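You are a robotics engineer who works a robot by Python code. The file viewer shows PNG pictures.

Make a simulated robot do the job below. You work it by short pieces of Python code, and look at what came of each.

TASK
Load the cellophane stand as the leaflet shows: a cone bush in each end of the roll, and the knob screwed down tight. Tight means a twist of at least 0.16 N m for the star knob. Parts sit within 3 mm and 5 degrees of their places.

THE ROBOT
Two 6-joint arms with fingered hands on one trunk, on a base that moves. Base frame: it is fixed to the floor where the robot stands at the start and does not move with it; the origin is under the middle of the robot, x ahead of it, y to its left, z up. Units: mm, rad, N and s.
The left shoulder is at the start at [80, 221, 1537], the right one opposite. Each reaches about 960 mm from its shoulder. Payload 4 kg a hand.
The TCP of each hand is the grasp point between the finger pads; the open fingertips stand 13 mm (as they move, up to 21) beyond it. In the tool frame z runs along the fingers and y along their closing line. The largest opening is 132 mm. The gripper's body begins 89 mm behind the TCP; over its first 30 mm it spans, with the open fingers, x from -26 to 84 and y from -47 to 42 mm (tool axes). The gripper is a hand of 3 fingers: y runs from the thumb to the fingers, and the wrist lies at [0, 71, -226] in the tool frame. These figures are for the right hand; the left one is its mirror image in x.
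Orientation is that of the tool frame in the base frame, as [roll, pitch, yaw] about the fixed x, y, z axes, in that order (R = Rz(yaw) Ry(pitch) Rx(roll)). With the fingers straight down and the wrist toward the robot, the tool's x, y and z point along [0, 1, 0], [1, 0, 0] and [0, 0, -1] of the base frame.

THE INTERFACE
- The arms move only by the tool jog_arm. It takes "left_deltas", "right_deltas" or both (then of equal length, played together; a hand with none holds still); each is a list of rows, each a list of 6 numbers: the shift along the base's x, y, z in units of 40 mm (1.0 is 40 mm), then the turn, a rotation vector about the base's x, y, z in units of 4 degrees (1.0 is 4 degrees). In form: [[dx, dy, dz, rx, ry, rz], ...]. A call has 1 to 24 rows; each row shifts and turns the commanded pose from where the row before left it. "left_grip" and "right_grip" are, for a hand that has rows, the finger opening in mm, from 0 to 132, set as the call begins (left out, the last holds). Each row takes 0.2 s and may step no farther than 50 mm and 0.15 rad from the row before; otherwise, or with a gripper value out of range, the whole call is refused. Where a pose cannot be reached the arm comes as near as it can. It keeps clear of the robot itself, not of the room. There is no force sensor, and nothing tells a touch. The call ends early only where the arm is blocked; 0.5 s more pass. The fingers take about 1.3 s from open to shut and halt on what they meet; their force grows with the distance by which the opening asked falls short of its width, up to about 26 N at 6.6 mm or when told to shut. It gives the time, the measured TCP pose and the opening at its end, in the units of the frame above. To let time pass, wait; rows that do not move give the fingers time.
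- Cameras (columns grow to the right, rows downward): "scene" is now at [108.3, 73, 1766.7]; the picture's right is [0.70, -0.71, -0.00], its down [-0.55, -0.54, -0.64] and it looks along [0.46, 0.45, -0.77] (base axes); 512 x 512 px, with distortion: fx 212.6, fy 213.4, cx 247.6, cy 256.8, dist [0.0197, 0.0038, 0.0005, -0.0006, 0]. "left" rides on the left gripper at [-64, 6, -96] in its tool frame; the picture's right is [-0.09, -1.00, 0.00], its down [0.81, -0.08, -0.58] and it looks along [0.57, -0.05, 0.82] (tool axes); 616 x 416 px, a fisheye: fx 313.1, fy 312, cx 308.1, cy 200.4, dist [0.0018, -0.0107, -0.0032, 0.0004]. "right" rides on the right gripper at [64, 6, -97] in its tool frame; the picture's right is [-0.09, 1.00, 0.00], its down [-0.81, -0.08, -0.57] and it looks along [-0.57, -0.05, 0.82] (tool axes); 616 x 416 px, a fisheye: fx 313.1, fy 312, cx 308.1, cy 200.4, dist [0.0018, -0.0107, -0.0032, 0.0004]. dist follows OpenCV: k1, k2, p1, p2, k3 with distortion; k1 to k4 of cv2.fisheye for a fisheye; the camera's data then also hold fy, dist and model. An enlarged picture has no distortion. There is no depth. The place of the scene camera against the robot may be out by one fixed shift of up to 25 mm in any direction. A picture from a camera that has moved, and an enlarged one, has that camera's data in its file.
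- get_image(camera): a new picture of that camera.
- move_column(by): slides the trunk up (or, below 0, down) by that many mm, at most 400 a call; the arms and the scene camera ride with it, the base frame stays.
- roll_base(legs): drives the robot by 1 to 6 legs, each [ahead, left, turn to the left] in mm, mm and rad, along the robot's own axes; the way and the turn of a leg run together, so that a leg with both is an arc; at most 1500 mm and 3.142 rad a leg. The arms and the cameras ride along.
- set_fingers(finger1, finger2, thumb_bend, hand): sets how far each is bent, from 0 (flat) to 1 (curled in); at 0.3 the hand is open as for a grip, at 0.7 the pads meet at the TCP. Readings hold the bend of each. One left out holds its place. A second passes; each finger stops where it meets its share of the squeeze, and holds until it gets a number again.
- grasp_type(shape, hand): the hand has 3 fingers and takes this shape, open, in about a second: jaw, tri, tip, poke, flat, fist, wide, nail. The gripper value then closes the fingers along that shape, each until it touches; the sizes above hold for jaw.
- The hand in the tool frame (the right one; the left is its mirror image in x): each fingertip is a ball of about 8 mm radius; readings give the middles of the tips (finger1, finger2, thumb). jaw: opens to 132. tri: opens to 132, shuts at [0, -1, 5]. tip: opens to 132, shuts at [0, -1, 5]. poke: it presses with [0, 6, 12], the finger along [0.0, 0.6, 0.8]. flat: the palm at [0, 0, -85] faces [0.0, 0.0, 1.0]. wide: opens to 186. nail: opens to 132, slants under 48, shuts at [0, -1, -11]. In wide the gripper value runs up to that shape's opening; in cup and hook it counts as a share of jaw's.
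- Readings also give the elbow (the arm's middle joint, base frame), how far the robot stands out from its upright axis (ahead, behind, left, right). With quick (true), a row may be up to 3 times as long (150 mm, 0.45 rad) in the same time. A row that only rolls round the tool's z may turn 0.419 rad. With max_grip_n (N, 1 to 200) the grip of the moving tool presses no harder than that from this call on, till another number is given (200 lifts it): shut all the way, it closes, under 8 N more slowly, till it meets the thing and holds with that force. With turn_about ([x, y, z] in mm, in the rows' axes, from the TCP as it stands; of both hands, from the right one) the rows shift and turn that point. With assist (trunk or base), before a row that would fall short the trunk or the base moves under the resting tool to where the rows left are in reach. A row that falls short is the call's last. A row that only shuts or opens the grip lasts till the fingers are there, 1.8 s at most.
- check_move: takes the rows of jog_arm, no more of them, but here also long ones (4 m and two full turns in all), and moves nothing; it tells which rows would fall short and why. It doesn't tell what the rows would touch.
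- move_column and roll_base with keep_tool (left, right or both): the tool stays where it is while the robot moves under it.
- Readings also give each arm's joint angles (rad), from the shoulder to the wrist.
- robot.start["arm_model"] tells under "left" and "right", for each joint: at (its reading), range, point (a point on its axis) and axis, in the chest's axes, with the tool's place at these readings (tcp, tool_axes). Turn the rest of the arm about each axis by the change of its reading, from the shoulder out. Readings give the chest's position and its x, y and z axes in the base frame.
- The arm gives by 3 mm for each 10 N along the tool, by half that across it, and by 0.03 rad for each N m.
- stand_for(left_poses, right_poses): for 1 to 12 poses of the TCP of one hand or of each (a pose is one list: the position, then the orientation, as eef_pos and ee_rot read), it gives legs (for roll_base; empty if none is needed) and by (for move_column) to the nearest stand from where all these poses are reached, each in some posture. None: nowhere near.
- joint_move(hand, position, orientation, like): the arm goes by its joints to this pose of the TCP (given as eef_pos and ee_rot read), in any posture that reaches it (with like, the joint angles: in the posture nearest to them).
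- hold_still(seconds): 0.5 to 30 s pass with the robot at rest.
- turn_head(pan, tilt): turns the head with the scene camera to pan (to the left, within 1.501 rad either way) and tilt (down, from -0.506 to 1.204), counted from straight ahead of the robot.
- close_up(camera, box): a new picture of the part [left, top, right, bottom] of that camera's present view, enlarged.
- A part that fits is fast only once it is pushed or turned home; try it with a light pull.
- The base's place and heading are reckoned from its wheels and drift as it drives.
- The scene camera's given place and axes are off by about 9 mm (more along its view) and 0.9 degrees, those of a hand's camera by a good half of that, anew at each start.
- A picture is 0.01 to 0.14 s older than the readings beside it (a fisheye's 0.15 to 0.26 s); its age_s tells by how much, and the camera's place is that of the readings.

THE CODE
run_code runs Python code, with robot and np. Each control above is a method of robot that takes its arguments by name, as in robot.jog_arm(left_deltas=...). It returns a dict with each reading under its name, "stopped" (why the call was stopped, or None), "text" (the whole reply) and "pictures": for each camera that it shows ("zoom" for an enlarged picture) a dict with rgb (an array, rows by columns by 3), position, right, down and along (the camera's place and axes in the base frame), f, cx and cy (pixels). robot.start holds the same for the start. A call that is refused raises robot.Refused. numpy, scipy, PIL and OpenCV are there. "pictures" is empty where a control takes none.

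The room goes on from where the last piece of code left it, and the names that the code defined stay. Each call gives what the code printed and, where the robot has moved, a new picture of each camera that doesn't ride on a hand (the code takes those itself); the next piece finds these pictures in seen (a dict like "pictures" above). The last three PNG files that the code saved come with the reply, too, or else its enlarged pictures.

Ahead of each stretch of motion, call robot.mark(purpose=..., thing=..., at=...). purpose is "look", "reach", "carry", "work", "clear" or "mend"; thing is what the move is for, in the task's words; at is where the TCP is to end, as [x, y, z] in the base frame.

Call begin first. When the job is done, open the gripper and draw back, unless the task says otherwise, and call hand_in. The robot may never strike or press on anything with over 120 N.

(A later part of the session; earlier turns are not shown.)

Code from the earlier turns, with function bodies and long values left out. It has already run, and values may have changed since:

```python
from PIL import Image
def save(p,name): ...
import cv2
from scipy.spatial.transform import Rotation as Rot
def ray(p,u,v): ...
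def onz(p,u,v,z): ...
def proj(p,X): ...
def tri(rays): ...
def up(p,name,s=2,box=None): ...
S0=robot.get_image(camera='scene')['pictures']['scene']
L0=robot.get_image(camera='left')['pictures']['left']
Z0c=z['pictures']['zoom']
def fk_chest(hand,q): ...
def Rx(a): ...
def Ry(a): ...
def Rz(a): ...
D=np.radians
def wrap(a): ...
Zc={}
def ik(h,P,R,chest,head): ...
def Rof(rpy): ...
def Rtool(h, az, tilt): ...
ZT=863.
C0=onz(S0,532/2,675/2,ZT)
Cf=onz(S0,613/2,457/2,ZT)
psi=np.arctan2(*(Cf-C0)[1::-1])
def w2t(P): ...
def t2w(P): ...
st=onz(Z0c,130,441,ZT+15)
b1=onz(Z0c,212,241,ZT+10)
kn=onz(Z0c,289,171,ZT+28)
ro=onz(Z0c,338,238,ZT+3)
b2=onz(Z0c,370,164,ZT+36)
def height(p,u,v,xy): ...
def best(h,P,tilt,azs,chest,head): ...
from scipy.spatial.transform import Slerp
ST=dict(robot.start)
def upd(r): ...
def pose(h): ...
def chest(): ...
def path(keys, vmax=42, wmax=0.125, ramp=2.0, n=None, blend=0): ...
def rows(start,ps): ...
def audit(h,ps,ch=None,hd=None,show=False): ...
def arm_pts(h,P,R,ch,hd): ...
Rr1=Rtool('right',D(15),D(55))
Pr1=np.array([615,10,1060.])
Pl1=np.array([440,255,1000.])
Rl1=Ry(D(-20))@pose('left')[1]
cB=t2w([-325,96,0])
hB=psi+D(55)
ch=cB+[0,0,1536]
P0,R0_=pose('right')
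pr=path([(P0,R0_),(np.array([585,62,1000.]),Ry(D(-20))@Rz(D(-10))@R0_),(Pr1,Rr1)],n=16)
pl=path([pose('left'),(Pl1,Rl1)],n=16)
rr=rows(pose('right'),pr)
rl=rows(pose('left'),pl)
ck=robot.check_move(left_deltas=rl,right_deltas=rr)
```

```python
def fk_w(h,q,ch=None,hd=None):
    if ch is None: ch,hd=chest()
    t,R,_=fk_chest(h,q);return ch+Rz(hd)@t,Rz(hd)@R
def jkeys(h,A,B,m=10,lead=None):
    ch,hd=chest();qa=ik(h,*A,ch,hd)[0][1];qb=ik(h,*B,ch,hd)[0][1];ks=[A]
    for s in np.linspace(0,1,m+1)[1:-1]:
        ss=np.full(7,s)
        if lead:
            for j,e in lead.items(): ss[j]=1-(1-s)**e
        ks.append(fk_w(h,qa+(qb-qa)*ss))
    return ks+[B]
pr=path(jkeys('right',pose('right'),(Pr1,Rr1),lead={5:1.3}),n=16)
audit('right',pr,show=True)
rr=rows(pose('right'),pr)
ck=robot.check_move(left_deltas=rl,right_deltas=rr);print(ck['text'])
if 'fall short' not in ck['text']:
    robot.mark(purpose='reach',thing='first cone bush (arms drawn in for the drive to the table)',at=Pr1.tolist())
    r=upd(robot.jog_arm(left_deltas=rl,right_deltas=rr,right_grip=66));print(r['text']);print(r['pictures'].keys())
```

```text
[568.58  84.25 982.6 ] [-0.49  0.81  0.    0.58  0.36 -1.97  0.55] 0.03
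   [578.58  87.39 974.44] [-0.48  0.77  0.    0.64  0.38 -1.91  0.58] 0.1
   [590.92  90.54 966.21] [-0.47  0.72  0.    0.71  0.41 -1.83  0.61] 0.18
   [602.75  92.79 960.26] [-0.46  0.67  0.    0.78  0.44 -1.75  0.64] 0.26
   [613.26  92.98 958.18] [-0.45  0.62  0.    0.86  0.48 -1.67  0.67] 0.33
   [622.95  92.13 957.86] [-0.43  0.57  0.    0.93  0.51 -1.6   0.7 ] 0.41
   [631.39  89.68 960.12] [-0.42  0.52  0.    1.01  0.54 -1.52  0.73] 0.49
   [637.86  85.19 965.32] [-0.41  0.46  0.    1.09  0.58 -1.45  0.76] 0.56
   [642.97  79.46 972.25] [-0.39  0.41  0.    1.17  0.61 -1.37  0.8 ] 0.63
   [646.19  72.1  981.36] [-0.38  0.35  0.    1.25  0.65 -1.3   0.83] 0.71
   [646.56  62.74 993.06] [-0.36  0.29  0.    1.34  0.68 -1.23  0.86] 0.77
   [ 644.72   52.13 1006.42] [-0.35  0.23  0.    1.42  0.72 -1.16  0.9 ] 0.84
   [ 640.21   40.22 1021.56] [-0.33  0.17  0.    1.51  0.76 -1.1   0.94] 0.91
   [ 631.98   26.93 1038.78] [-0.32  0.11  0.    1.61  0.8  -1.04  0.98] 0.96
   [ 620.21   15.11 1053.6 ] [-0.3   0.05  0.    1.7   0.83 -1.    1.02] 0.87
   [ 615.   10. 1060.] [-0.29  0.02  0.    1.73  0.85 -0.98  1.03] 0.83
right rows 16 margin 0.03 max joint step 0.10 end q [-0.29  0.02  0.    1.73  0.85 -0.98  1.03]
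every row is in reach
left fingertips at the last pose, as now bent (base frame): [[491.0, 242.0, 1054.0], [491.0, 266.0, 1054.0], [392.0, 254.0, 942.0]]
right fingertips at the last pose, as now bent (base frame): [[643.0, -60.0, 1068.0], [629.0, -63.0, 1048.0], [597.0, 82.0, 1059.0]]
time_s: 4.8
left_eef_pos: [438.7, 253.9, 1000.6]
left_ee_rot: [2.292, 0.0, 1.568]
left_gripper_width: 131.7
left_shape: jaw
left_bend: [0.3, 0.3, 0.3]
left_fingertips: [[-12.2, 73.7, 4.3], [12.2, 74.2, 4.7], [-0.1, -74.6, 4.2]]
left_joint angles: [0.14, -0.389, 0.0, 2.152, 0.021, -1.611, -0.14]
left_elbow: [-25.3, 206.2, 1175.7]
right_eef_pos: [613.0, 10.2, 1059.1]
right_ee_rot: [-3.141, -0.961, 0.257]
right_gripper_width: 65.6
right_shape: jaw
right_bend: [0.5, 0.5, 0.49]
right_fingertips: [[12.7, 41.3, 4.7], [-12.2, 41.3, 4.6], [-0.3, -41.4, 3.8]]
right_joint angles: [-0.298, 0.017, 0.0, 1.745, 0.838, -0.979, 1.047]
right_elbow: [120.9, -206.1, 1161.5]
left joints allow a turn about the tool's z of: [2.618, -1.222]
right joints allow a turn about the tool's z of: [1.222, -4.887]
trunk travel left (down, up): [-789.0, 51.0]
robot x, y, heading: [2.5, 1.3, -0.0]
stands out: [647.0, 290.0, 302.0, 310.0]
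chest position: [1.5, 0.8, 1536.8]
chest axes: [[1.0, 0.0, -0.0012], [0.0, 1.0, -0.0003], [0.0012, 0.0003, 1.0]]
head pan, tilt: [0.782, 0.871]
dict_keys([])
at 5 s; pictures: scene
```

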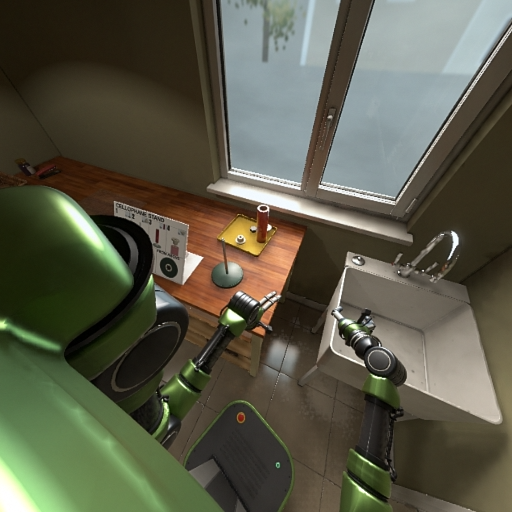

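```python
def pic(c): return robot.get_image(camera=c)['pictures'][c]
def zoom(c,box): return robot.close_up(camera=c,box=[float(x) for x in box])['pictures']['zoom']
def zoomat(c,P,half,base=None):
    p=base or pic(c);u,v=proj(p,P)[0];H,W=p['rgb'].shape[:2]
    u=np.clip(u,half,W-half);v=np.clip(v,half,H-half)
    return zoom(c,[round(u-half),round(v-half),round(u+half),round(v+half)])
S1=pic('scene');Z1c=zoom('scene',[205,200,290,285]);R1=pic('right');L1=pic('left')
def leg(c,hd):
    x,y,h0=ST['robot x, y, heading'];th=hd-h0
    d=Rz(-h0)@np.array([c[0]-x,c[1]-y,0]);k=1 if abs(th)<1e-6 else (th/2)/np.sin(th/2)
    b=k*Rz(-th/2)@d;return [float(b[0]),float(b[1]),float(th)]
lg=leg([8,120],0.76);print(lg)
robot.mark(purpose='reach',thing='first cone bush (drive up to the table)',at=t2w([290,110,1060]).tolist())
r=upd(robot.roll_base(legs=[lg],keep_tool='right'));print(r['text'])
up(L1,'a.png',1.5)
```

```text
[50.33868260559085, 110.84080459702427, 0.76]
time_s: 11.6
left_eef_pos: [157.0, 601.0, 1001.3]
left_ee_rot: [2.294, -0.001, 2.309]
left_gripper_width: 131.7
left_shape: jaw
left_bend: [0.3, 0.3, 0.3]
left_fingertips: [[-12.2, 73.7, 4.3], [12.2, 74.2, 4.7], [-0.1, -74.6, 4.2]]
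left_joint angles: [0.14, -0.386, 0.0, 2.152, 0.021, -1.614, -0.14]
left_elbow: [-152.7, 252.5, 1174.7]
right_eef_pos: [611.3, -2.0, 1059.5]
right_ee_rot: [-3.137, -0.959, 0.246]
right_gripper_width: 65.6
right_shape: jaw
right_bend: [0.5, 0.5, 0.49]
right_fingertips: [[12.7, 41.3, 4.7], [-12.2, 41.3, 4.6], [-0.3, -41.4, 3.8]]
right_joint angles: [1.237, -0.307, 0.0, 2.054, 1.121, -1.623, 0.597]
right_elbow: [144.0, 42.8, 1167.6]
trunk travel left (down, up): [-789.0, 51.0]
robot x, y, heading: [6.8, 120.0, 0.748]
stands out: [502.0, 290.0, 301.0, 555.0]
chest position: [7.2, 119.2, 1535.8]
chest axes: [[0.7364, 0.6766, -0.0007], [-0.6766, 0.7364, 0.0003], [0.0007, 0.0003, 1.0]]
head pan, tilt: [0.782, 0.871]
at 12 s; pictures: scene, a.png
```

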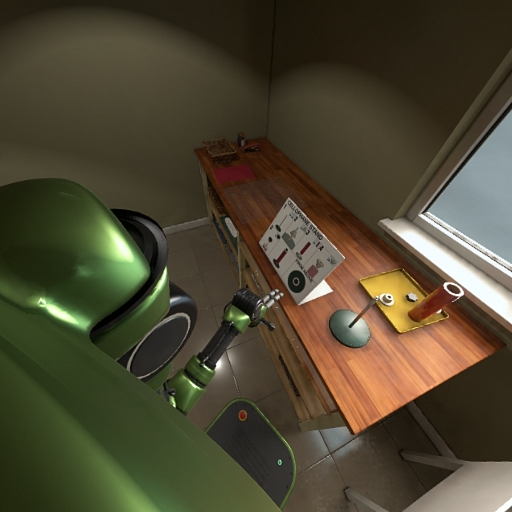

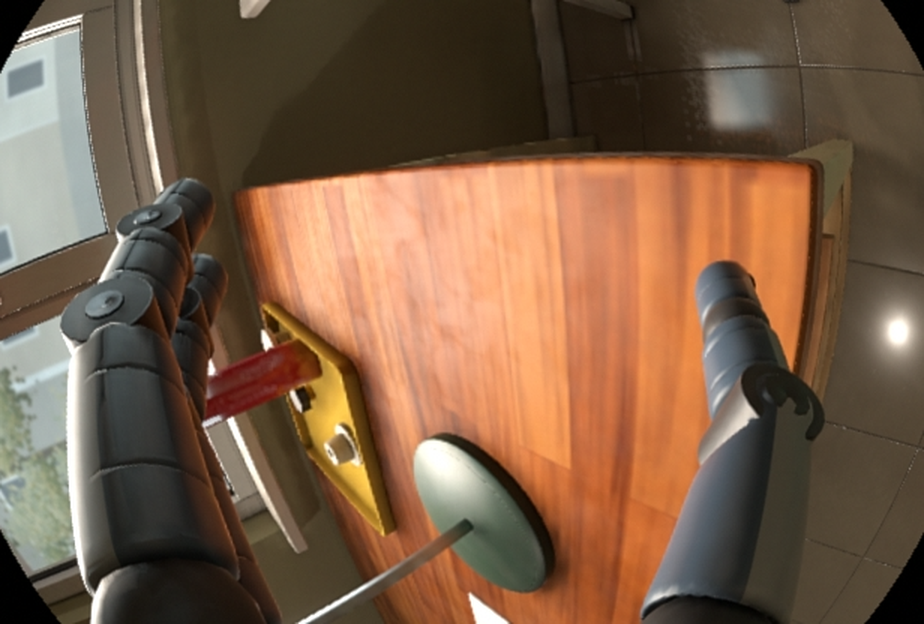

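```python
S2=pic('scene');L2=pic('left')
Z2a=zoom('scene',[245,195,355,305])
# flatten the leaflet
save(Z2a,'a.png')
Z2b=zoom('scene',[200,330,380,510]);save(Z2b,'b.png')
up(S2,'c.png',2)
print('corner',tri([ray(L1,818/1.5,161/1.5),ray(S1,266,337.5)]))
print('stand',tri([ray(L1,467/1.5,527/1.5),ray(Z1c,130,441)]))
print('b1',tri([ray(L1,342/1.5,446/1.5),ray(Z1c,212,241)]))
print(w2t(onz(S2,354,434,ZT)),w2t(onz(S2,506,347,ZT)))
```

```text
corner (array([378.14, 222.32, 897.17]), [13.746358500729865, 13.746358500729963])
stand (array([483.81, 584.22, 900.83]), [11.769255801891315, 11.769255801891207])
b1 (array([690.82, 686.5 , 912.78]), [19.544767560231964, 19.54476756023201])
[ -8.87   1.27 863.  ] [731.41 -24.93 863.  ]
at 12 s; pictures: a.png, b.png, c.png
```

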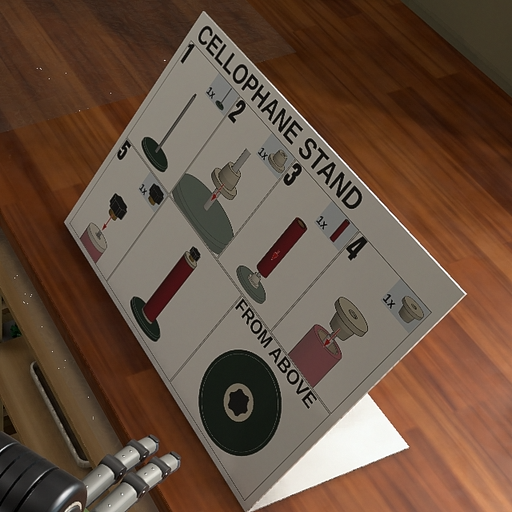

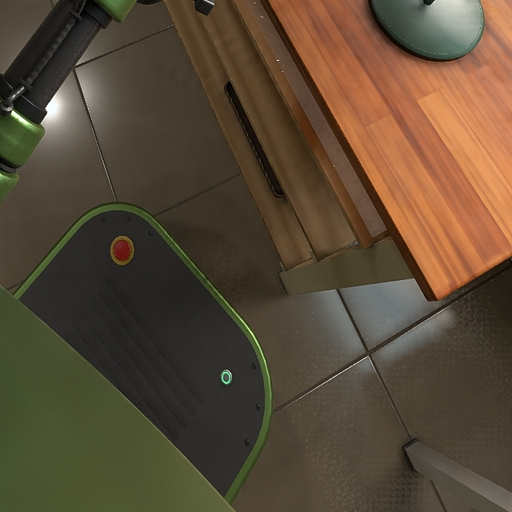

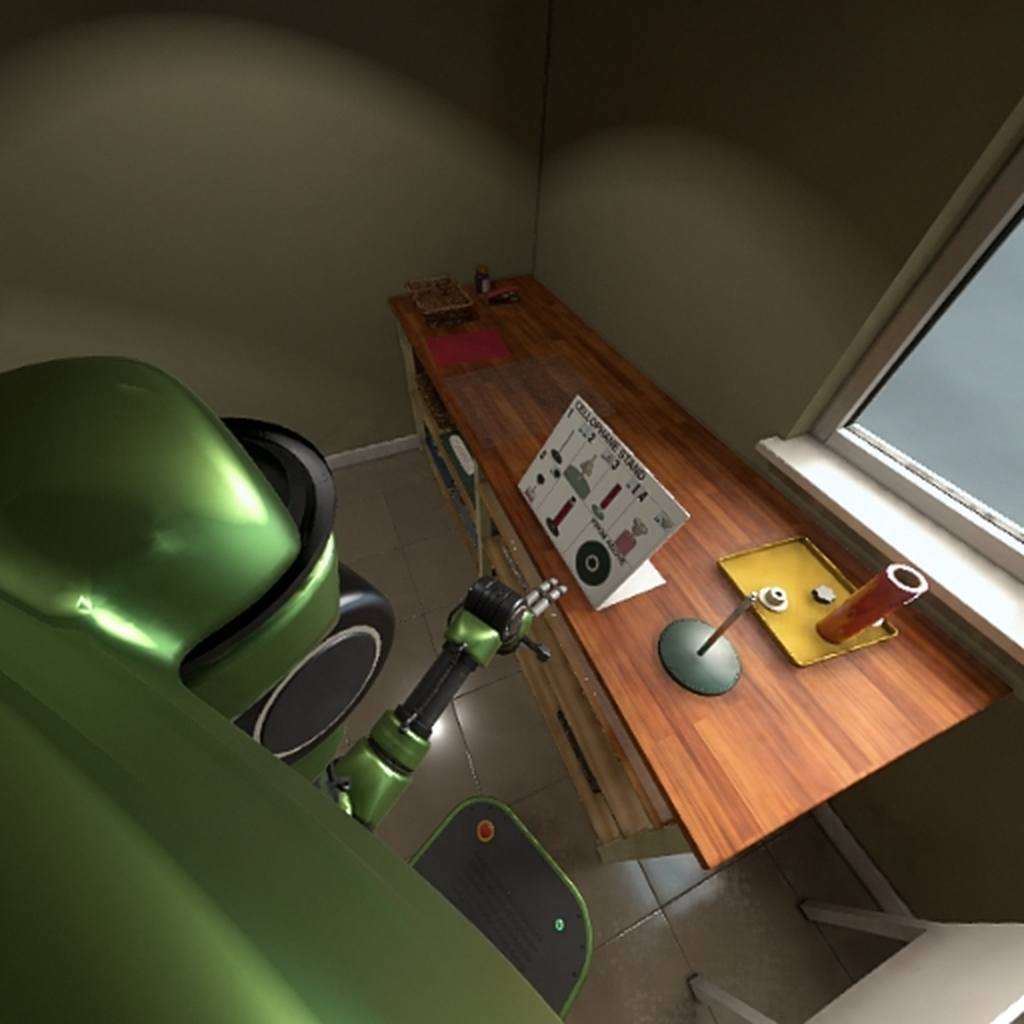

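```python
Za=zoom('scene',[255,195,340,280]);Zb=zoom('scene',[255,222,340,307])
# homography from the wider zoom, corners TL,TR,BR,BL
cs=[(205,11),(467,294),(248,512),(65,222)]
dirs=[ray(Z2a,*c) for c in cs];pts=[o+d*1000 for o,d in dirs]
W,H=1200,800
outs=[]
for Z in (Za,Zb):
    src=proj(Z,pts).astype(np.float32)
    M=cv2.getPerspectiveTransform(src,np.float32([[0,0],[W,0],[W,H],[0,H]]))
    outs.append(cv2.warpPerspective(np.asarray(Z['rgb']).astype(np.uint8),M,(W,H),flags=cv2.INTER_CUBIC))
im=np.where(outs[0].sum(2,keepdims=True)>0,outs[0],outs[1])
Image.fromarray(np.clip(im*1.6,0,255).astype(np.uint8)).save('a.png')
for n,a,b in [('tray far',(321,474),(264,305)),('tray near',(545,551),(355,365)),('b1',(492,603),(342,446)),('leg',(812,142),(852,143))]:
    print(n,tri([ray(L0,a[0]/1.5,a[1]/1.5),ray(L1,b[0]/1.5,b[1]/1.5)]))
up(L1,'b.png',3,box=(150,170,400,416))
print('leg foot',w2t(onz(Z2b,288,294,0)),w2t(onz(Z2b,279,272,0)),'base edge',[w2t(onz(Z2b,*uv,250)) for uv in [(268,380),(245,325),(150,212),(271,410),(228,503)]])
```

```text
tray far (array([900.78, 567.11, 918.86]), [3.3778412891371463, 3.3778412891369407])
tray near (array([674.19, 513.52, 903.17]), [0.9454436243725289, 0.9454436243721959])
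b1 (array([694.13, 655.55, 917.7 ]), [4.654339591318578, 4.6543395913184575])
leg (array([396.41, 248.29, -42.89]), [4.743869926889662, 4.743869926889711])
leg foot [-0.49 23.51  0.  ] [ 2.46 65.36  0.  ] base edge [array([-147.27,  -50.02,  250.  ]), array([-146.52,   32.48,  250.  ]), array([-235.38,  267.57,  250.  ]), array([-163.08,  -85.26,  250.  ]), array([-286.85, -149.85,  250.  ])]
at 12 s; pictures: a.png, b.png
```

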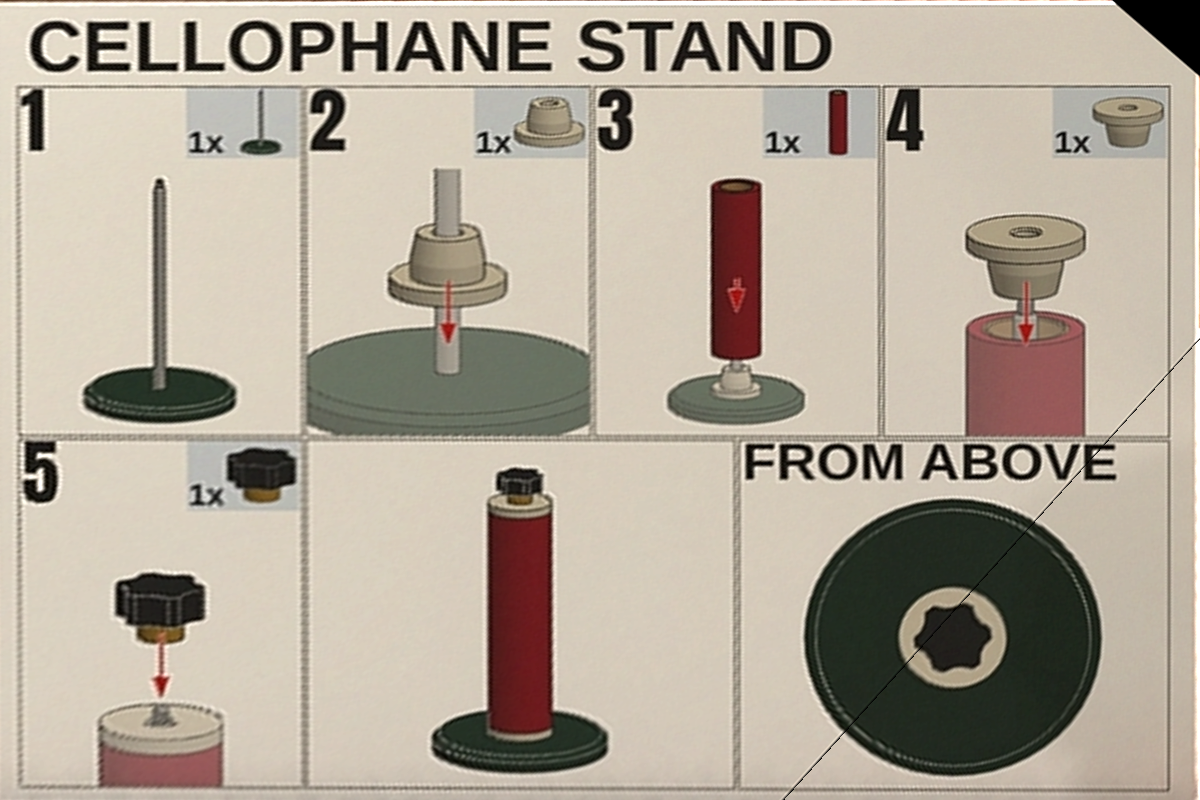

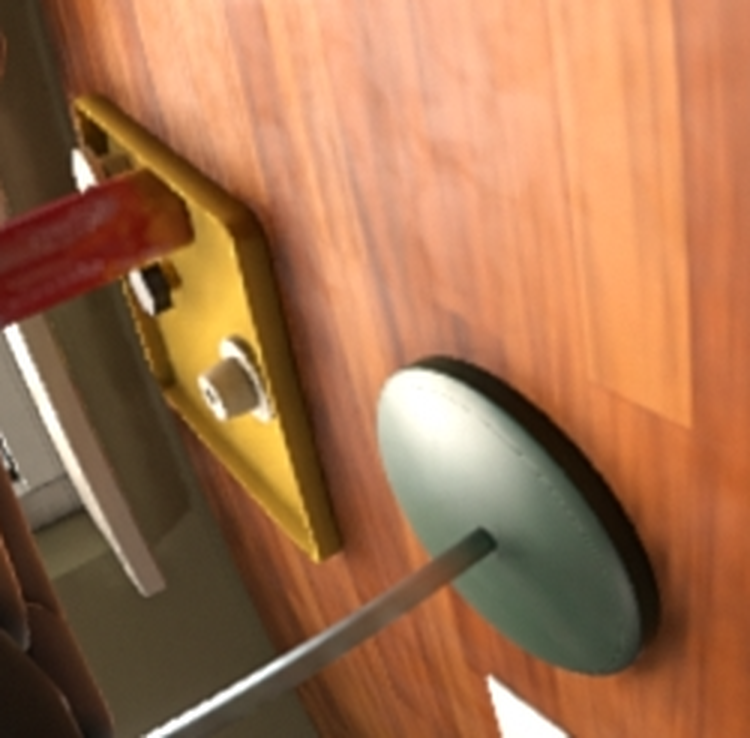

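```python
from PIL import ImageDraw
def tips(h):
    P,R=pose(h);return P+np.array(ST[h+'_fingertips'])@R.T
def show(p,name,s=2,box=None,pts=None,grid=0,gain=1,lines=None):
    a=np.clip(np.asarray(p['rgb']).astype(float)*gain,0,255).astype(np.uint8);im=Image.fromarray(a)
    box=box or (0,0,im.width,im.height);im=im.crop(box);im=im.resize((int(im.width*s),int(im.height*s)),Image.BICUBIC)
    d=ImageDraw.Draw(im);T=lambda u,v:((u-box[0]+.5)*s-.5,(v-box[1]+.5)*s-.5)
    if grid:
        for u in range(-(-box[0]//grid)*grid,box[2],grid):
            x,_=T(u,0);d.line([(x,0),(x,8)],fill='cyan');d.text((x+2,8),str(u),fill='cyan')
        for v in range(-(-box[1]//grid)*grid,box[3],grid):
            _,y=T(0,v);d.line([(0,y),(8,y)],fill='cyan');d.text((10,y-5),str(v),fill='cyan')
    if pts is not None:
        for u,v in pts:
            x,y=T(u,v);d.line([(x-5,y),(x+5,y)],fill='lime');d.line([(x,y-5),(x,y+5)],fill='lime')
    if lines is not None:
        for L in lines:
            for u,v in L:
                x,y=T(u,v);d.ellipse([x-.8,y-.8,x+.8,y+.8],fill='lime')
    im.save(name)
print(proj(Z2a,tips('left')))
show(Z2a,'a.png',4,(60,400,220,512),proj(Z2a,tips('left')),20)
Z2c=zoom('scene',[325,240,470,385]);show(Z2c,'b.png',2,grid=50)
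show(Z1c,'c.png',2,grid=50)
```

```text
[[201.2  484.34]
 [177.97 464.89]
 [ 99.15 612.57]]
at 12 s; pictures: a.png, b.png, c.png
```

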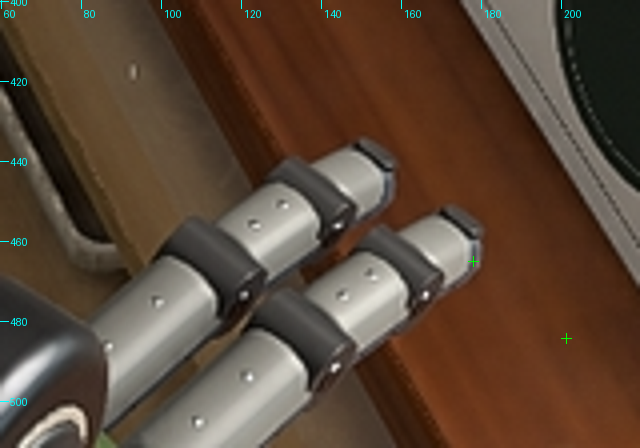

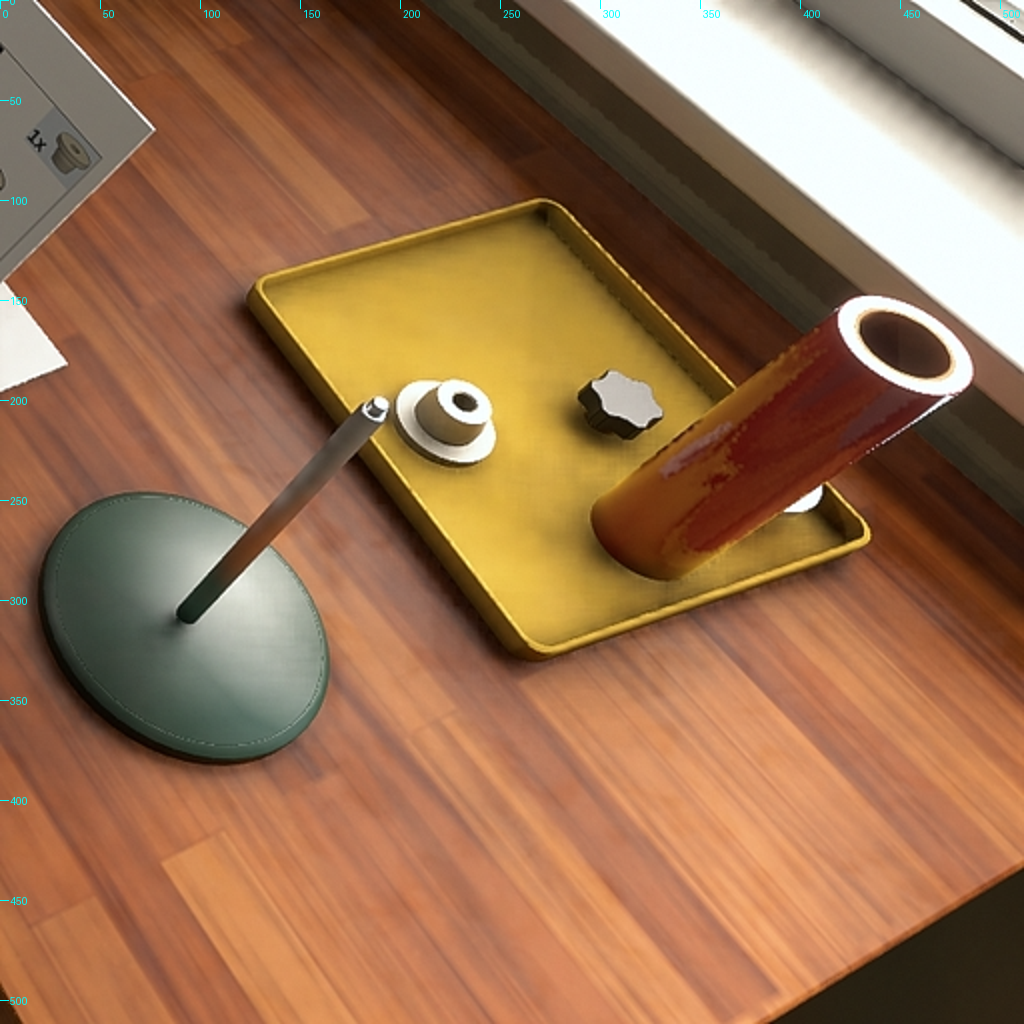

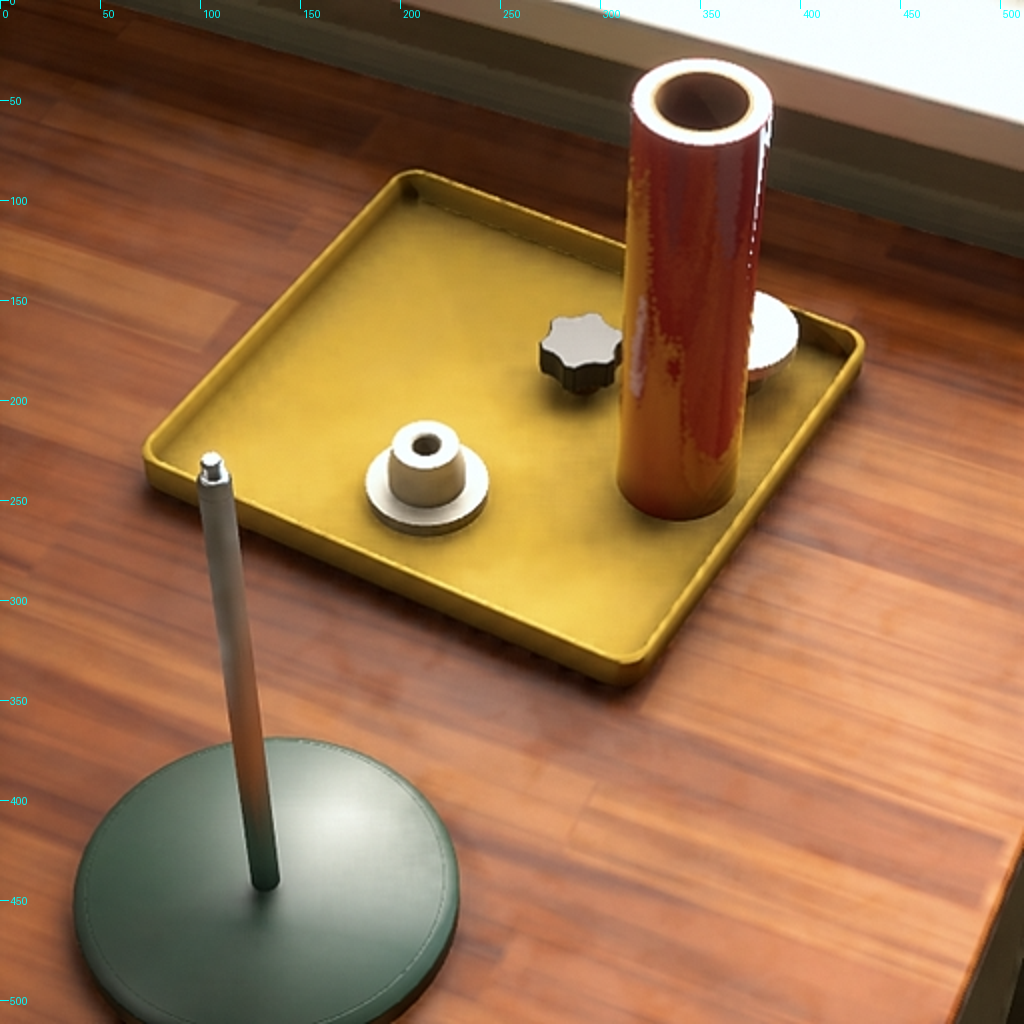

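```python
from scipy.optimize import least_squares
def corr(p,c,drift=None):
    B=np.stack([p['right'],p['down'],p['along']],1).astype(float)
    U,_,Vt=np.linalg.svd(B);B=U@Vt
    pos=np.array(p['position'],float)+B@c[:3];B=B@Rot.from_rotvec(c[3:6]).as_matrix()
    if drift is not None:
        ctr,dv=drift;pos=ctr+Rz(dv[2])@(pos-ctr)+[dv[0],dv[1],0];B=Rz(dv[2])@B
    q=dict(p);q.update(position=pos,right=B[:,0],down=B[:,1],along=B[:,2]);return q
def c3(u,v): return (150+(u+.5)/3-.5,170+(v+.5)/3-.5)
obs=[ # name,pic,cam,stand,u,v,sigma
('b1t',Z1c,'s',0,213,222,1),('b1t',Z2c,'s',1,232,200.5,1),('b1t',L1,'l',0,*c3(211,397),1),('b1t',L0,'l',0,487/1.5,619/1.5,1.5),
('sb',Z1c,'s',0,132.5,440,1.5),('sb',Z2c,'s',1,93.5,306.5,1.5),('sb',L1,'l',0,*c3(489,540),1),
('stop',Z1c,'s',0,105.5,230,1),('stop',Z2c,'s',1,190.5,201.5,1),
('rt',Z1c,'s',0,351,50.5,1),('rt',Z2c,'s',1,452.5,172.5,1),
('kn',Z1c,'s',0,290.5,170.5,1),('kn',Z2c,'s',1,313.5,199.5,1),('kn',L1,'l',0,*c3(141,289),1.5),
('tnl',Z1c,'s',0,73,226,1.5),('tnl',Z2c,'s',1,129,141,1.5),('tnl',L1,'l',0,*c3(315,558),1.5),
('tnr',Z1c,'s',0,316,331,1.5),('tnr',Z2c,'s',1,268,327,1.5),('tnr',L1,'l',0,*c3(232,226),1.5),('tnr',L0,'l',0,541/1.5,556/1.5,2),
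('tfr',Z1c,'s',0,430,170,1.5),('tfr',Z2c,'s',1,434,269,1.5),('tfr',L1,'l',0,*c3(76,104),1.5),('tfr',L0,'l',0,317/1.5,480/1.5,2),
('tfl',Z1c,'s',0,204,86,1.5),('tfl',Z2c,'s',1,275,100,1.5),
('cor',L1,'l',0,816/1.5,163/1.5,1.5),('cor',S1,'s',0,266,337,1),('cor',Z2b,'s',1,435,299,2),
('leg',L0,'l',0,806/1.5,141/1.5,2),('leg',L1,'l',0,852/1.5,141/1.5,1.5),('leg',Z2b,'s',1,288,294,2),
]
tl=tips('left');fixed=[(tl[1],Z2a,'s',150,446,2),(tl[0],Z2a,'s',171,463,2)]
names=sorted({o[0] for o in obs});ctr=np.array([6.8,120,0])
X0=np.array([tri([ray(o[1],o[4],o[5]) for o in obs if o[0]==n])[0] for n in names])
X0[names.index('stop')]=[480,580,1150];X0[names.index('rt')]=[780,620,1120];X0[names.index('tfl')]=[800,850,905]
def res(x):
    cs,cl,dv=x[:6],x[6:12],x[12:15];X=dict(zip(names,x[15:].reshape(-1,3)));r=[]
    for n,p,c,s,u,v,sg in obs:
        r+=list((proj(corr(p,cs if c=='s' else cl,(ctr,dv) if s else None),X[n])[0]-[u,v])/sg)
    for P,p,c,u,v,sg in fixed: r+=list((proj(corr(p,cs),P)[0]-[u,v])/sg)
    r+=list(cs/[15,15,17,.01,.01,.01])+list(cl/[3,3,4,.006,.006,.006])+list(dv/[5,5,.012])
    r+=list((X['stop']-X['sb'])[:2]/.5)+[X['leg'][2]/2]+[(X[k][2]-X['tnl'][2])/1 for k in('tnr','tfr','tfl')]
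    return np.array(r)
so=least_squares(res,np.r_[np.zeros(15),X0.ravel()],x_scale=np.r_[[10]*3,[.01]*3,[10]*3,[.01]*3,10,10,.01,[10]*X0.size],loss='soft_l1')
x=so.x;print('scene',x[:3],np.degrees(x[3:6]),'left',x[6:9],np.degrees(x[9:12]),'drift',x[12:14],np.degrees(x[14]),'rms',np.sqrt(np.mean(so.fun**2)))
XB=dict(zip(names,x[15:].reshape(-1,3)));CS=x[:6].copy();CL=x[6:12].copy();dv=x[12:15]
for n in names:
    Pn=ctr+Rz(-dv[2])@(XB[n]-ctr-[dv[0],dv[1],0]);XB[n]=Pn;print(n,Pn,w2t(Pn))
print(np.round(so.fun[:2*len(obs)+4],1))
zt=XB['cor'][2]
S2c=corr(S2,CS);Z2bc=corr(Z2b,CS)
print('front edge',[w2t(onz(S2c,*uv,zt)) for uv in[(354,433),(195,150)]],'far',w2t(onz(S2c,506,345,zt)))
print('base edge',[w2t(onz(Z2bc,*uv,270)) for uv in [(268,380),(245,325),(150,212),(271,410),(228,503)]], w2t(ctr))
```

```text
scene [ 15.94   9.79 -11.67] [-0.17  0.56  0.84] left [2.01 7.02 0.77] [-0.07  0.78  0.06] drift [-3.93 -3.55] 1.0221089743196436 rms 0.7514459335341951
b1t [697.93 655.22 933.67] [440.54 271.05 933.67]
cor [383.43 214.14 881.33] [-13.07 -25.09 881.33]
kn [803.06 652.69 928.66] [537.52 230.38 928.66]
leg [389.29 237.81  -0.08] [ 1.01 -5.18 -0.08]
rt [ 786.02  575.87 1119.25] [ 493.65  165.05 1119.25]
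sb [485.83 541.49 915.88] [201.58 242.43 915.88]
stop [ 485.84  541.48 1157.63] [ 201.58  242.42 1157.63]
tfl [847.98 813.76 916.73] [638.04 364.01 916.73]
tfr [904.86 560.83 917.05] [598.84 107.74 917.05]
tnl [617.62 760.64 916.76] [404.16 398.49 916.76]
tnr [674.87 506.58 916.35] [364.9  141.04 916.35]
[-0.3  0.2  0.3  0.2  0.3  0.  -1.5  0.3  0.4 -0.2 -0.1  0.1  0.2  0.2  0.1 -0.1 -0.2  0.   0.  -0.1 -0.1  0.1  0.  -0.2 -0.3  0.1 -0.3 -0.3 -0.  -0.1  0.2
  0.   0.9 -0.1  0.9  0.4  0.6 -0.8  0.3  0.7  0.4  2.4  0.   0.1 -0.3 -0.7 -0.3 -1.1  0.6 -1.2 -0.2 -0.   0.2  0.2 -0.3  0.1 -1.4 -0.1 -0.2  1.1  3.2 -0.6
 -0.9  0.2 -0.1 -0.1 -0.6 -0.3  0.3  0.4]
front edge [array([ -9.39, -21.88, 881.33]), array([  96.21, 2160.42,  881.33])] far [721.14 -57.35 881.33]
base edge [array([-148.54,  -73.94,  270.  ]), array([-146.39,    7.59,  270.  ]), array([-230.16,  241.4 ,  270.  ]), array([-164.76, -108.51,  270.  ]), array([-288.19, -170.3 ,  270.  ])] [-398.11   24.49    0.  ]
at 12 s; pictures: none, as the robot has not moved
```

```python
ZT=897.;C0=np.array([385,214,ZT]);psi=0.327
st=XB['sb'].copy();b1=XB['b1t'].copy();kn=XB['kn'].copy();ro=XB['rt'].copy();ZS=XB['stop'][2]
b2=onz(corr(Z1c,CS),370,166,b1[2]);b2=ctr+Rz(-dv[2])@(b2-ctr-[dv[0],dv[1],0])
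for n,P in dict(st=st,b1=b1,kn=kn,ro=ro,b2=b2,leg=XB['leg'],me=ctr).items(): print(n,P,w2t(P))
def segclear(a,b,r,c,rc,ztop,n=25):
    S=a+np.linspace(0,1,n)[:,None]*(b-a)
    dh=np.maximum(np.linalg.norm(S[:,:2]-c[:2],axis=1)-rc,0);dz=np.maximum(S[:,2]-ztop,0)
    return float(np.min(np.hypot(dh,dz))-r)
def armclear(h,P,R,ch,hd,c,rc,ztop):
    a=arm_pts(h,P,R,ch,hd)
    return min(segclear(a[1],a[3],70,c,rc,ztop),segclear(a[3],a[4],65,c,rc,ztop),segclear(a[4],a[5],45,c,rc,ztop),segclear(a[5],a[5],60,c,rc,ztop))
def m(P,R,ch,hd,rc=None):
    so=ik('right',P,R,ch,hd)
    if not so: return 'x'
    return '%.2f'%so[0][0]+('' if rc is None else '/%d'%armclear('right',P,R,ch,hd,st,rc,ZS))
for (cu,cv,dl) in [(-325,96,55),(-335,60,52),(-335,40,55),(-340,90,45),(-330,10,58)]:
    c=t2w([cu,cv,0]);hd=psi+D(dl);sh=w2t(c+Rz(hd)@Zc['right']['sh'])
    print('stand',cu,cv,dl,c,round(hd,3),'shoulder',sh,'spindle dist',np.linalg.norm((sh-w2t(st))[:2]).round())
    for cz in(1536,1585):
        ch=c+[0,0,cz];T=lambda f,t:Rtool('right',psi+D(f),D(t))
        print('  cz',cz,'b1',[m([*b1[:2],b1[2]-7],T(f,55),ch,hd,6) for f in(20,30,40)],'top',[m([*st[:2],ZS+45],T(f,55),ch,hd) for f in(30,45,60)],
          'roll',[m([*ro[:2],ZT+110],T(f,75),ch,hd,6) for f in(10,25)],'top',[m([*st[:2],ZS+130],T(f,75),ch,hd) for f in(45,60,70)],
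          'b2top',[m([*st[:2],ZS+55],T(f,0),ch,hd) for f in(-25,-10,10)])
    for cz in(1450,1420,1390,1360):
        ch=c+[0,0,cz]
        print('  cz',cz,'b2',[m([*b2[:2],b2[2]-4],T(f,0),ch,hd,30) for f in(-55,-40)],'kn',[m([*kn[:2],kn[2]-7],T(f,0),ch,hd,30) for f in(-50,-35)],'b2top',[m([*st[:2],ZS+55],T(f,0),ch,hd) for f in(-30,-20,-10)])
```

```text
st [485.83 541.49 915.88] [200.68 277.75 915.88]
b1 [697.93 655.22 933.67] [438.07 317.33 933.67]
kn [803.06 652.69 928.66] [536.82 281.16 928.66]
ro [ 786.02  575.87 1119.25] [ 496.    213.88 1119.25]
b2 [855.05 597.01 933.67] [568.16 211.73 933.67]
leg [389.29 237.81  -0.08] [11.71 21.17 -0.08]
me [  6.8 120.    0. ] [-388.35   32.46    0.  ]
stand -325 96 55 [ 46.39 200.52   0.  ] 1.287 shoulder [-100.27   29.61    0.2 ] spindle dist 390.0
  cz 1536 b1 ['0.97/58', '0.91/90', '0.81/112'] top ['0.02', '0.09', '0.11'] roll ['1.08/127', '0.94/175'] top ['-0.00', '0.12', '0.08'] b2top ['0.11', '0.04', '-0.08']
  cz 1585 b1 ['0.72/58', '0.64/90', '0.50/112'] top ['0.14', '0.20', '0.17'] roll ['0.85/127', '0.72/175'] top ['0.11', '0.22', '0.07'] b2top ['0.23', '0.18', '0.03']
  cz 1450 b2 ['0.36/79', '0.47/90'] kn ['0.33/37', '0.52/48'] b2top ['-0.15', '-0.16', '-0.19']
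  cz 1420 b2 ['0.32/77', '0.60/86'] kn ['0.29/37', '0.62/47'] b2top ['-0.24', '-0.24', '-0.25']
  cz 1390 b2 ['0.30/77', '0.60/86'] kn ['0.27/37', '0.58/47'] b2top ['-0.32', '-0.31', '-0.32']
  cz 1360 b2 ['0.27/77', '0.57/86'] kn ['0.24/37', '0.54/47'] b2top ['-0.39', '-0.38', '-0.37']
stand -335 60 52 [ 48.48 163.22   0.  ] 1.235 shoulder [-114.06  -18.06    0.2 ] spindle dist 432.0
  cz 1536 b1 ['0.83/58', '0.77/93', '0.66/120'] top ['0.11', '0.16', '0.22'] roll ['0.99/127', '0.89/185'] top ['0.06', '0.18', '0.19'] b2top ['0.13', '0.10', '-0.01']
  cz 1585 b1 ['0.53/58', '0.44/92', '0.21/120'] top ['0.21', '0.27', '0.29'] roll ['0.74/127', '0.62/185'] top ['0.16', '0.27', '0.20'] b2top ['0.18', '0.23', '0.10']
  cz 1450 b2 ['0.24/104', 'x'] kn ['0.24/59', 'x'] b2top ['-0.07', '-0.09', '-0.11']
  cz 1420 b2 ['0.28/97', '0.32/109'] kn ['0.26/53', '0.34/65'] b2top ['-0.15', '-0.16', '-0.18']
  cz 1390 b2 ['0.25/96', '0.47/105'] kn ['0.23/53', '0.49/63'] b2top ['-0.22', '-0.23', '-0.24']
  cz 1360 b2 ['0.22/96', '0.54/105'] kn ['0.20/53', '0.53/63'] b2top ['-0.29', '-0.29', '-0.29']
stand -335 40 55 [ 54.9  144.28   0.  ] 1.287 shoulder [-110.27  -26.39    0.2 ] spindle dist 435.0
  cz 1536 b1 ['0.83/58', '0.77/92', '0.67/122'] top ['0.11', '0.16', '0.24'] roll ['0.99/127', '0.90/186'] top ['0.06', '0.17', '0.21'] b2top ['0.12', '0.11', '0.00']
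  cz 1585 b1 ['0.53/58', '0.44/92', '0.22/122'] top ['0.22', '0.27', '0.31'] roll ['0.75/127', '0.63/186'] top ['0.16', '0.27', '0.23'] b2top ['0.16', '0.24', '0.11']
  cz 1450 b2 ['0.26/106', 'x'] kn ['0.25/62', 'x'] b2top ['-0.07', '-0.08', '-0.10']
  cz 1420 b2 ['0.26/100', '0.34/112'] kn ['0.24/56', '0.34/68'] b2top ['-0.14', '-0.15', '-0.17']
  cz 1390 b2 ['0.23/99', '0.49/109'] kn ['0.21/56', '0.49/67'] b2top ['-0.22', '-0.22', '-0.23']
  cz 1360 b2 ['0.21/99', '0.53/109'] kn ['0.19/56', '0.51/67'] b2top ['-0.28', '-0.28', '-0.29']
stand -340 90 45 [ 34.11 190.02   0.  ] 1.112 shoulder [-130.22  -14.41    0.2 ] spindle dist 441.0
  cz 1536 b1 ['0.77/58', '0.70/93', '0.57/119'] top ['0.13', '0.20', '0.20'] roll ['0.93/127', '0.82/184'] top ['0.09', '0.22', '0.17'] b2top ['0.16', '0.11', '-0.01']
  cz 1585 b1 ['0.43/58', '0.30/93', 'x'] top ['0.24', '0.30', '0.26'] roll ['0.67/127', '0.52/184'] top ['0.19', '0.31', '0.19'] b2top ['0.20', '0.23', '0.09']
  cz 1450 b2 ['x', 'x'] kn ['x', 'x'] b2top ['-0.06', '-0.07', '-0.10']
  cz 1420 b2 ['0.20/100', 'x'] kn ['0.24/53', 'x'] b2top ['-0.13', '-0.15', '-0.16']
  cz 1390 b2 ['0.29/93', '0.26/106'] kn ['0.27/49', '0.30/61'] b2top ['-0.20', '-0.21', '-0.22']
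  cz 1360 b2 ['0.26/92', '0.42/102'] kn ['0.24/49', '0.45/60'] b2top ['-0.27', '-0.27', '-0.28']
stand -330 10 58 [ 69.27 117.47   0.  ] 1.339 shoulder [-102.11  -44.54    0.2 ] spindle dist 442.0
  cz 1536 b1 ['0.82/58', '0.77/92', '0.67/125'] top ['0.13', '0.17', '0.26'] roll ['1.00/127', '0.92/186'] top ['0.06', '0.17', '0.26'] b2top ['0.09', '0.13', '0.03']
  cz 1585 b1 ['0.51/58', '0.43/92', '0.23/125'] top ['0.23', '0.27', '0.36'] roll ['0.75/127', '0.66/186'] top ['0.17', '0.26', '0.28'] b2top ['0.13', '0.26', '0.14']
  cz 1450 b2 ['0.27/112', '0.11/130'] kn ['0.24/68', 'x'] b2top ['-0.05', '-0.06', '-0.08']
  cz 1420 b2 ['0.22/108', '0.38/119'] kn ['0.20/64', '0.35/75'] b2top ['-0.13', '-0.14', '-0.15']
  cz 1390 b2 ['0.19/107', '0.51/117'] kn ['0.17/64', '0.50/74'] b2top ['-0.20', '-0.21', '-0.21']
  cz 1360 b2 ['0.17/107', '0.49/117'] kn ['0.15/64', '0.48/74'] b2top ['-0.27', '-0.27', '-0.27']
at 12 s; pictures: none, as the robot has not moved
```

```python
cB=t2w([-332,55,0]);hB=psi+D(54);lg=leg(cB,hB);print(cB,hB,lg)
robot.mark(purpose='reach',thing='first cone bush (drive up to the table)',at=[636,354,1100])
r=upd(robot.roll_base(legs=[lg]));print(r['stopped'],r['robot x, y, heading'])
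r=upd(robot.move_column(by=42));print(r['stopped'])
r=upd(robot.turn_head(pan=-0.55,tilt=0.9));print(r['text'])
S3=pic('scene');R3=pic('right');show(S3,'a.png',2);show(R3,'b.png',1.6)
```

```text
[ 52.93 159.45   0.  ] 1.269477796076938 [58.62170712740586, -18.214135058421355, 0.5214777960769379]
None [49.8, 157.3, 1.261]
None
time_s: 16.8
left_eef_pos: [-54.9, 651.5, 1043.4]
left_ee_rot: [2.291, -0.001, 2.827]
left_gripper_width: 131.7
left_shape: jaw
left_bend: [0.3, 0.3, 0.3]
left_fingertips: [[-12.2, 73.7, 4.3], [12.2, 74.2, 4.7], [-0.1, -74.6, 4.2]]
left_joint angles: [0.14, -0.386, 0.0, 2.154, 0.021, -1.618, -0.14]
left_elbow: [-153.4, 194.8, 1220.0]
right_eef_pos: [636.6, 351.7, 1102.8]
right_ee_rot: [-3.139, -0.961, 0.763]
right_gripper_width: 65.6
right_shape: jaw
right_bend: [0.5, 0.5, 0.49]
right_fingertips: [[12.7, 41.3, 4.7], [-12.2, 41.3, 4.6], [-0.3, -41.4, 3.8]]
right_joint angles: [1.237, -0.309, 0.0, 2.059, 1.121, -1.623, 0.6]
right_elbow: [207.0, 165.8, 1207.3]
trunk travel left (down, up): [-831.0, 9.0]
robot x, y, heading: [49.9, 157.3, 1.261]
stands out: [502.0, 290.0, 301.0, 555.0]
chest position: [52.7, 157.0, 1577.5]
chest axes: [[0.3074, 0.9516, -0.0007], [-0.9516, 0.3074, 0.0002], [0.0004, 0.0006, 1.0]]
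head pan, tilt: [-0.55, 0.902]
at 17 s; pictures: scene, a.png, b.png
```

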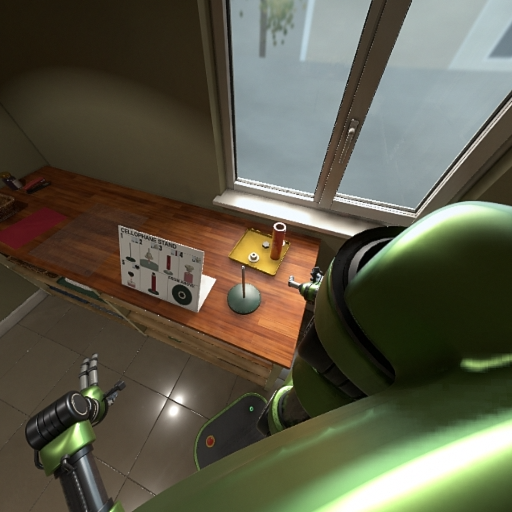

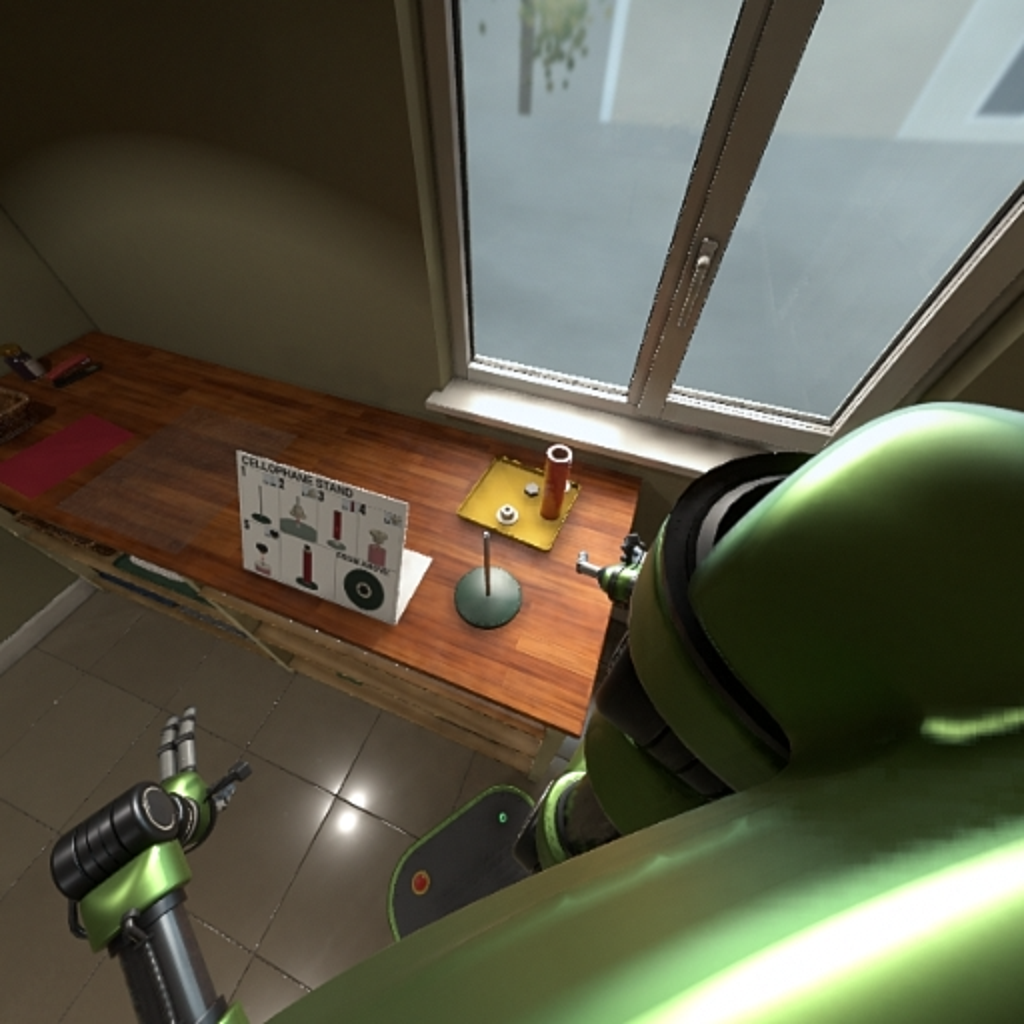

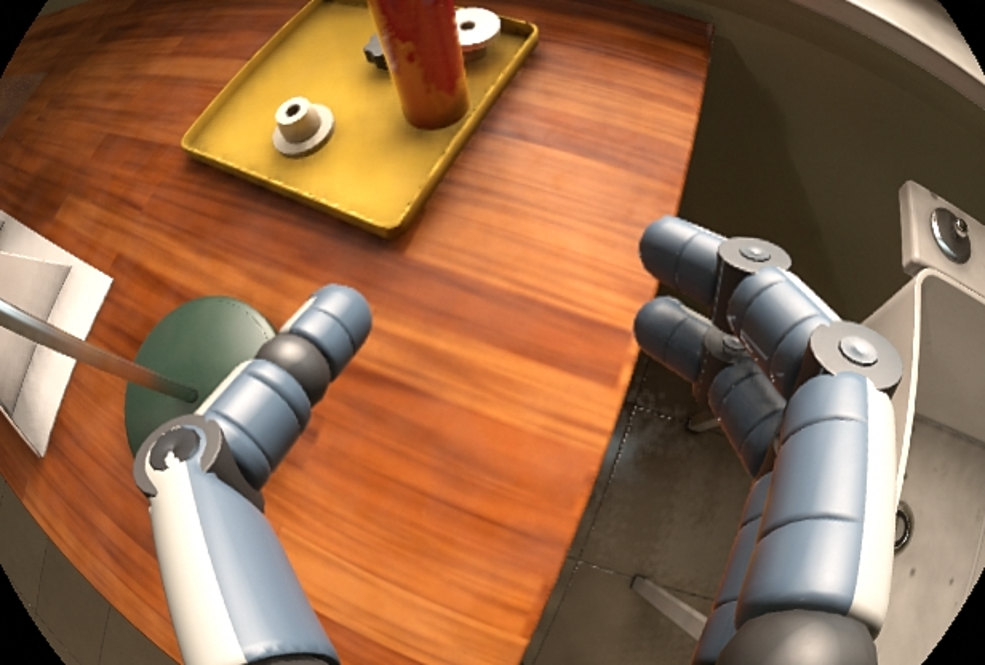

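```python
PO={}
def tag(p):
    p['tcp']=pose('right');return p
Z3s=zoom('scene',[212,215,302,305]);Z3s2=zoom('scene',[205,245,290,330])
R3a=tag(zoom('right',[105,0,345,160]));R3b=tag(zoomat('right',b1,35,R3));R3c=tag(zoom('right',[0,160,200,330]))
tag(R3)
show(Z3s,'a.png',2,grid=50,pts=proj(corr(Z3s,CS),[b1,b2,kn,ro,XB['stop']]))
show(R3a,'b.png',1.8,grid=50,pts=proj(R3a,[b1,b2,kn]))
show(R3b,'c.png',1.5,grid=50,pts=proj(R3b,[b1]))
print(R3a['rgb'].shape,R3b['rgb'].shape,R3b['f'],R3b['cx'],R3b['cy'],R3b['position'],R3b['along'],R3['along'])
P,R=pose('right');print(R.T@(R3['position']-P),R.T@R3['along'])
```

```text
(616, 616, 3) (616, 616, 3) 1865.7 1219.3 1203.9 [ 609.3  317.5 1210.7] [ 0.21  0.28 -0.94] [ 0.21  0.28 -0.94]
[ 63.62   5.6  -97.36] [-0.57 -0.05  0.82]
at 17 s; pictures: a.png, b.png, c.png
```

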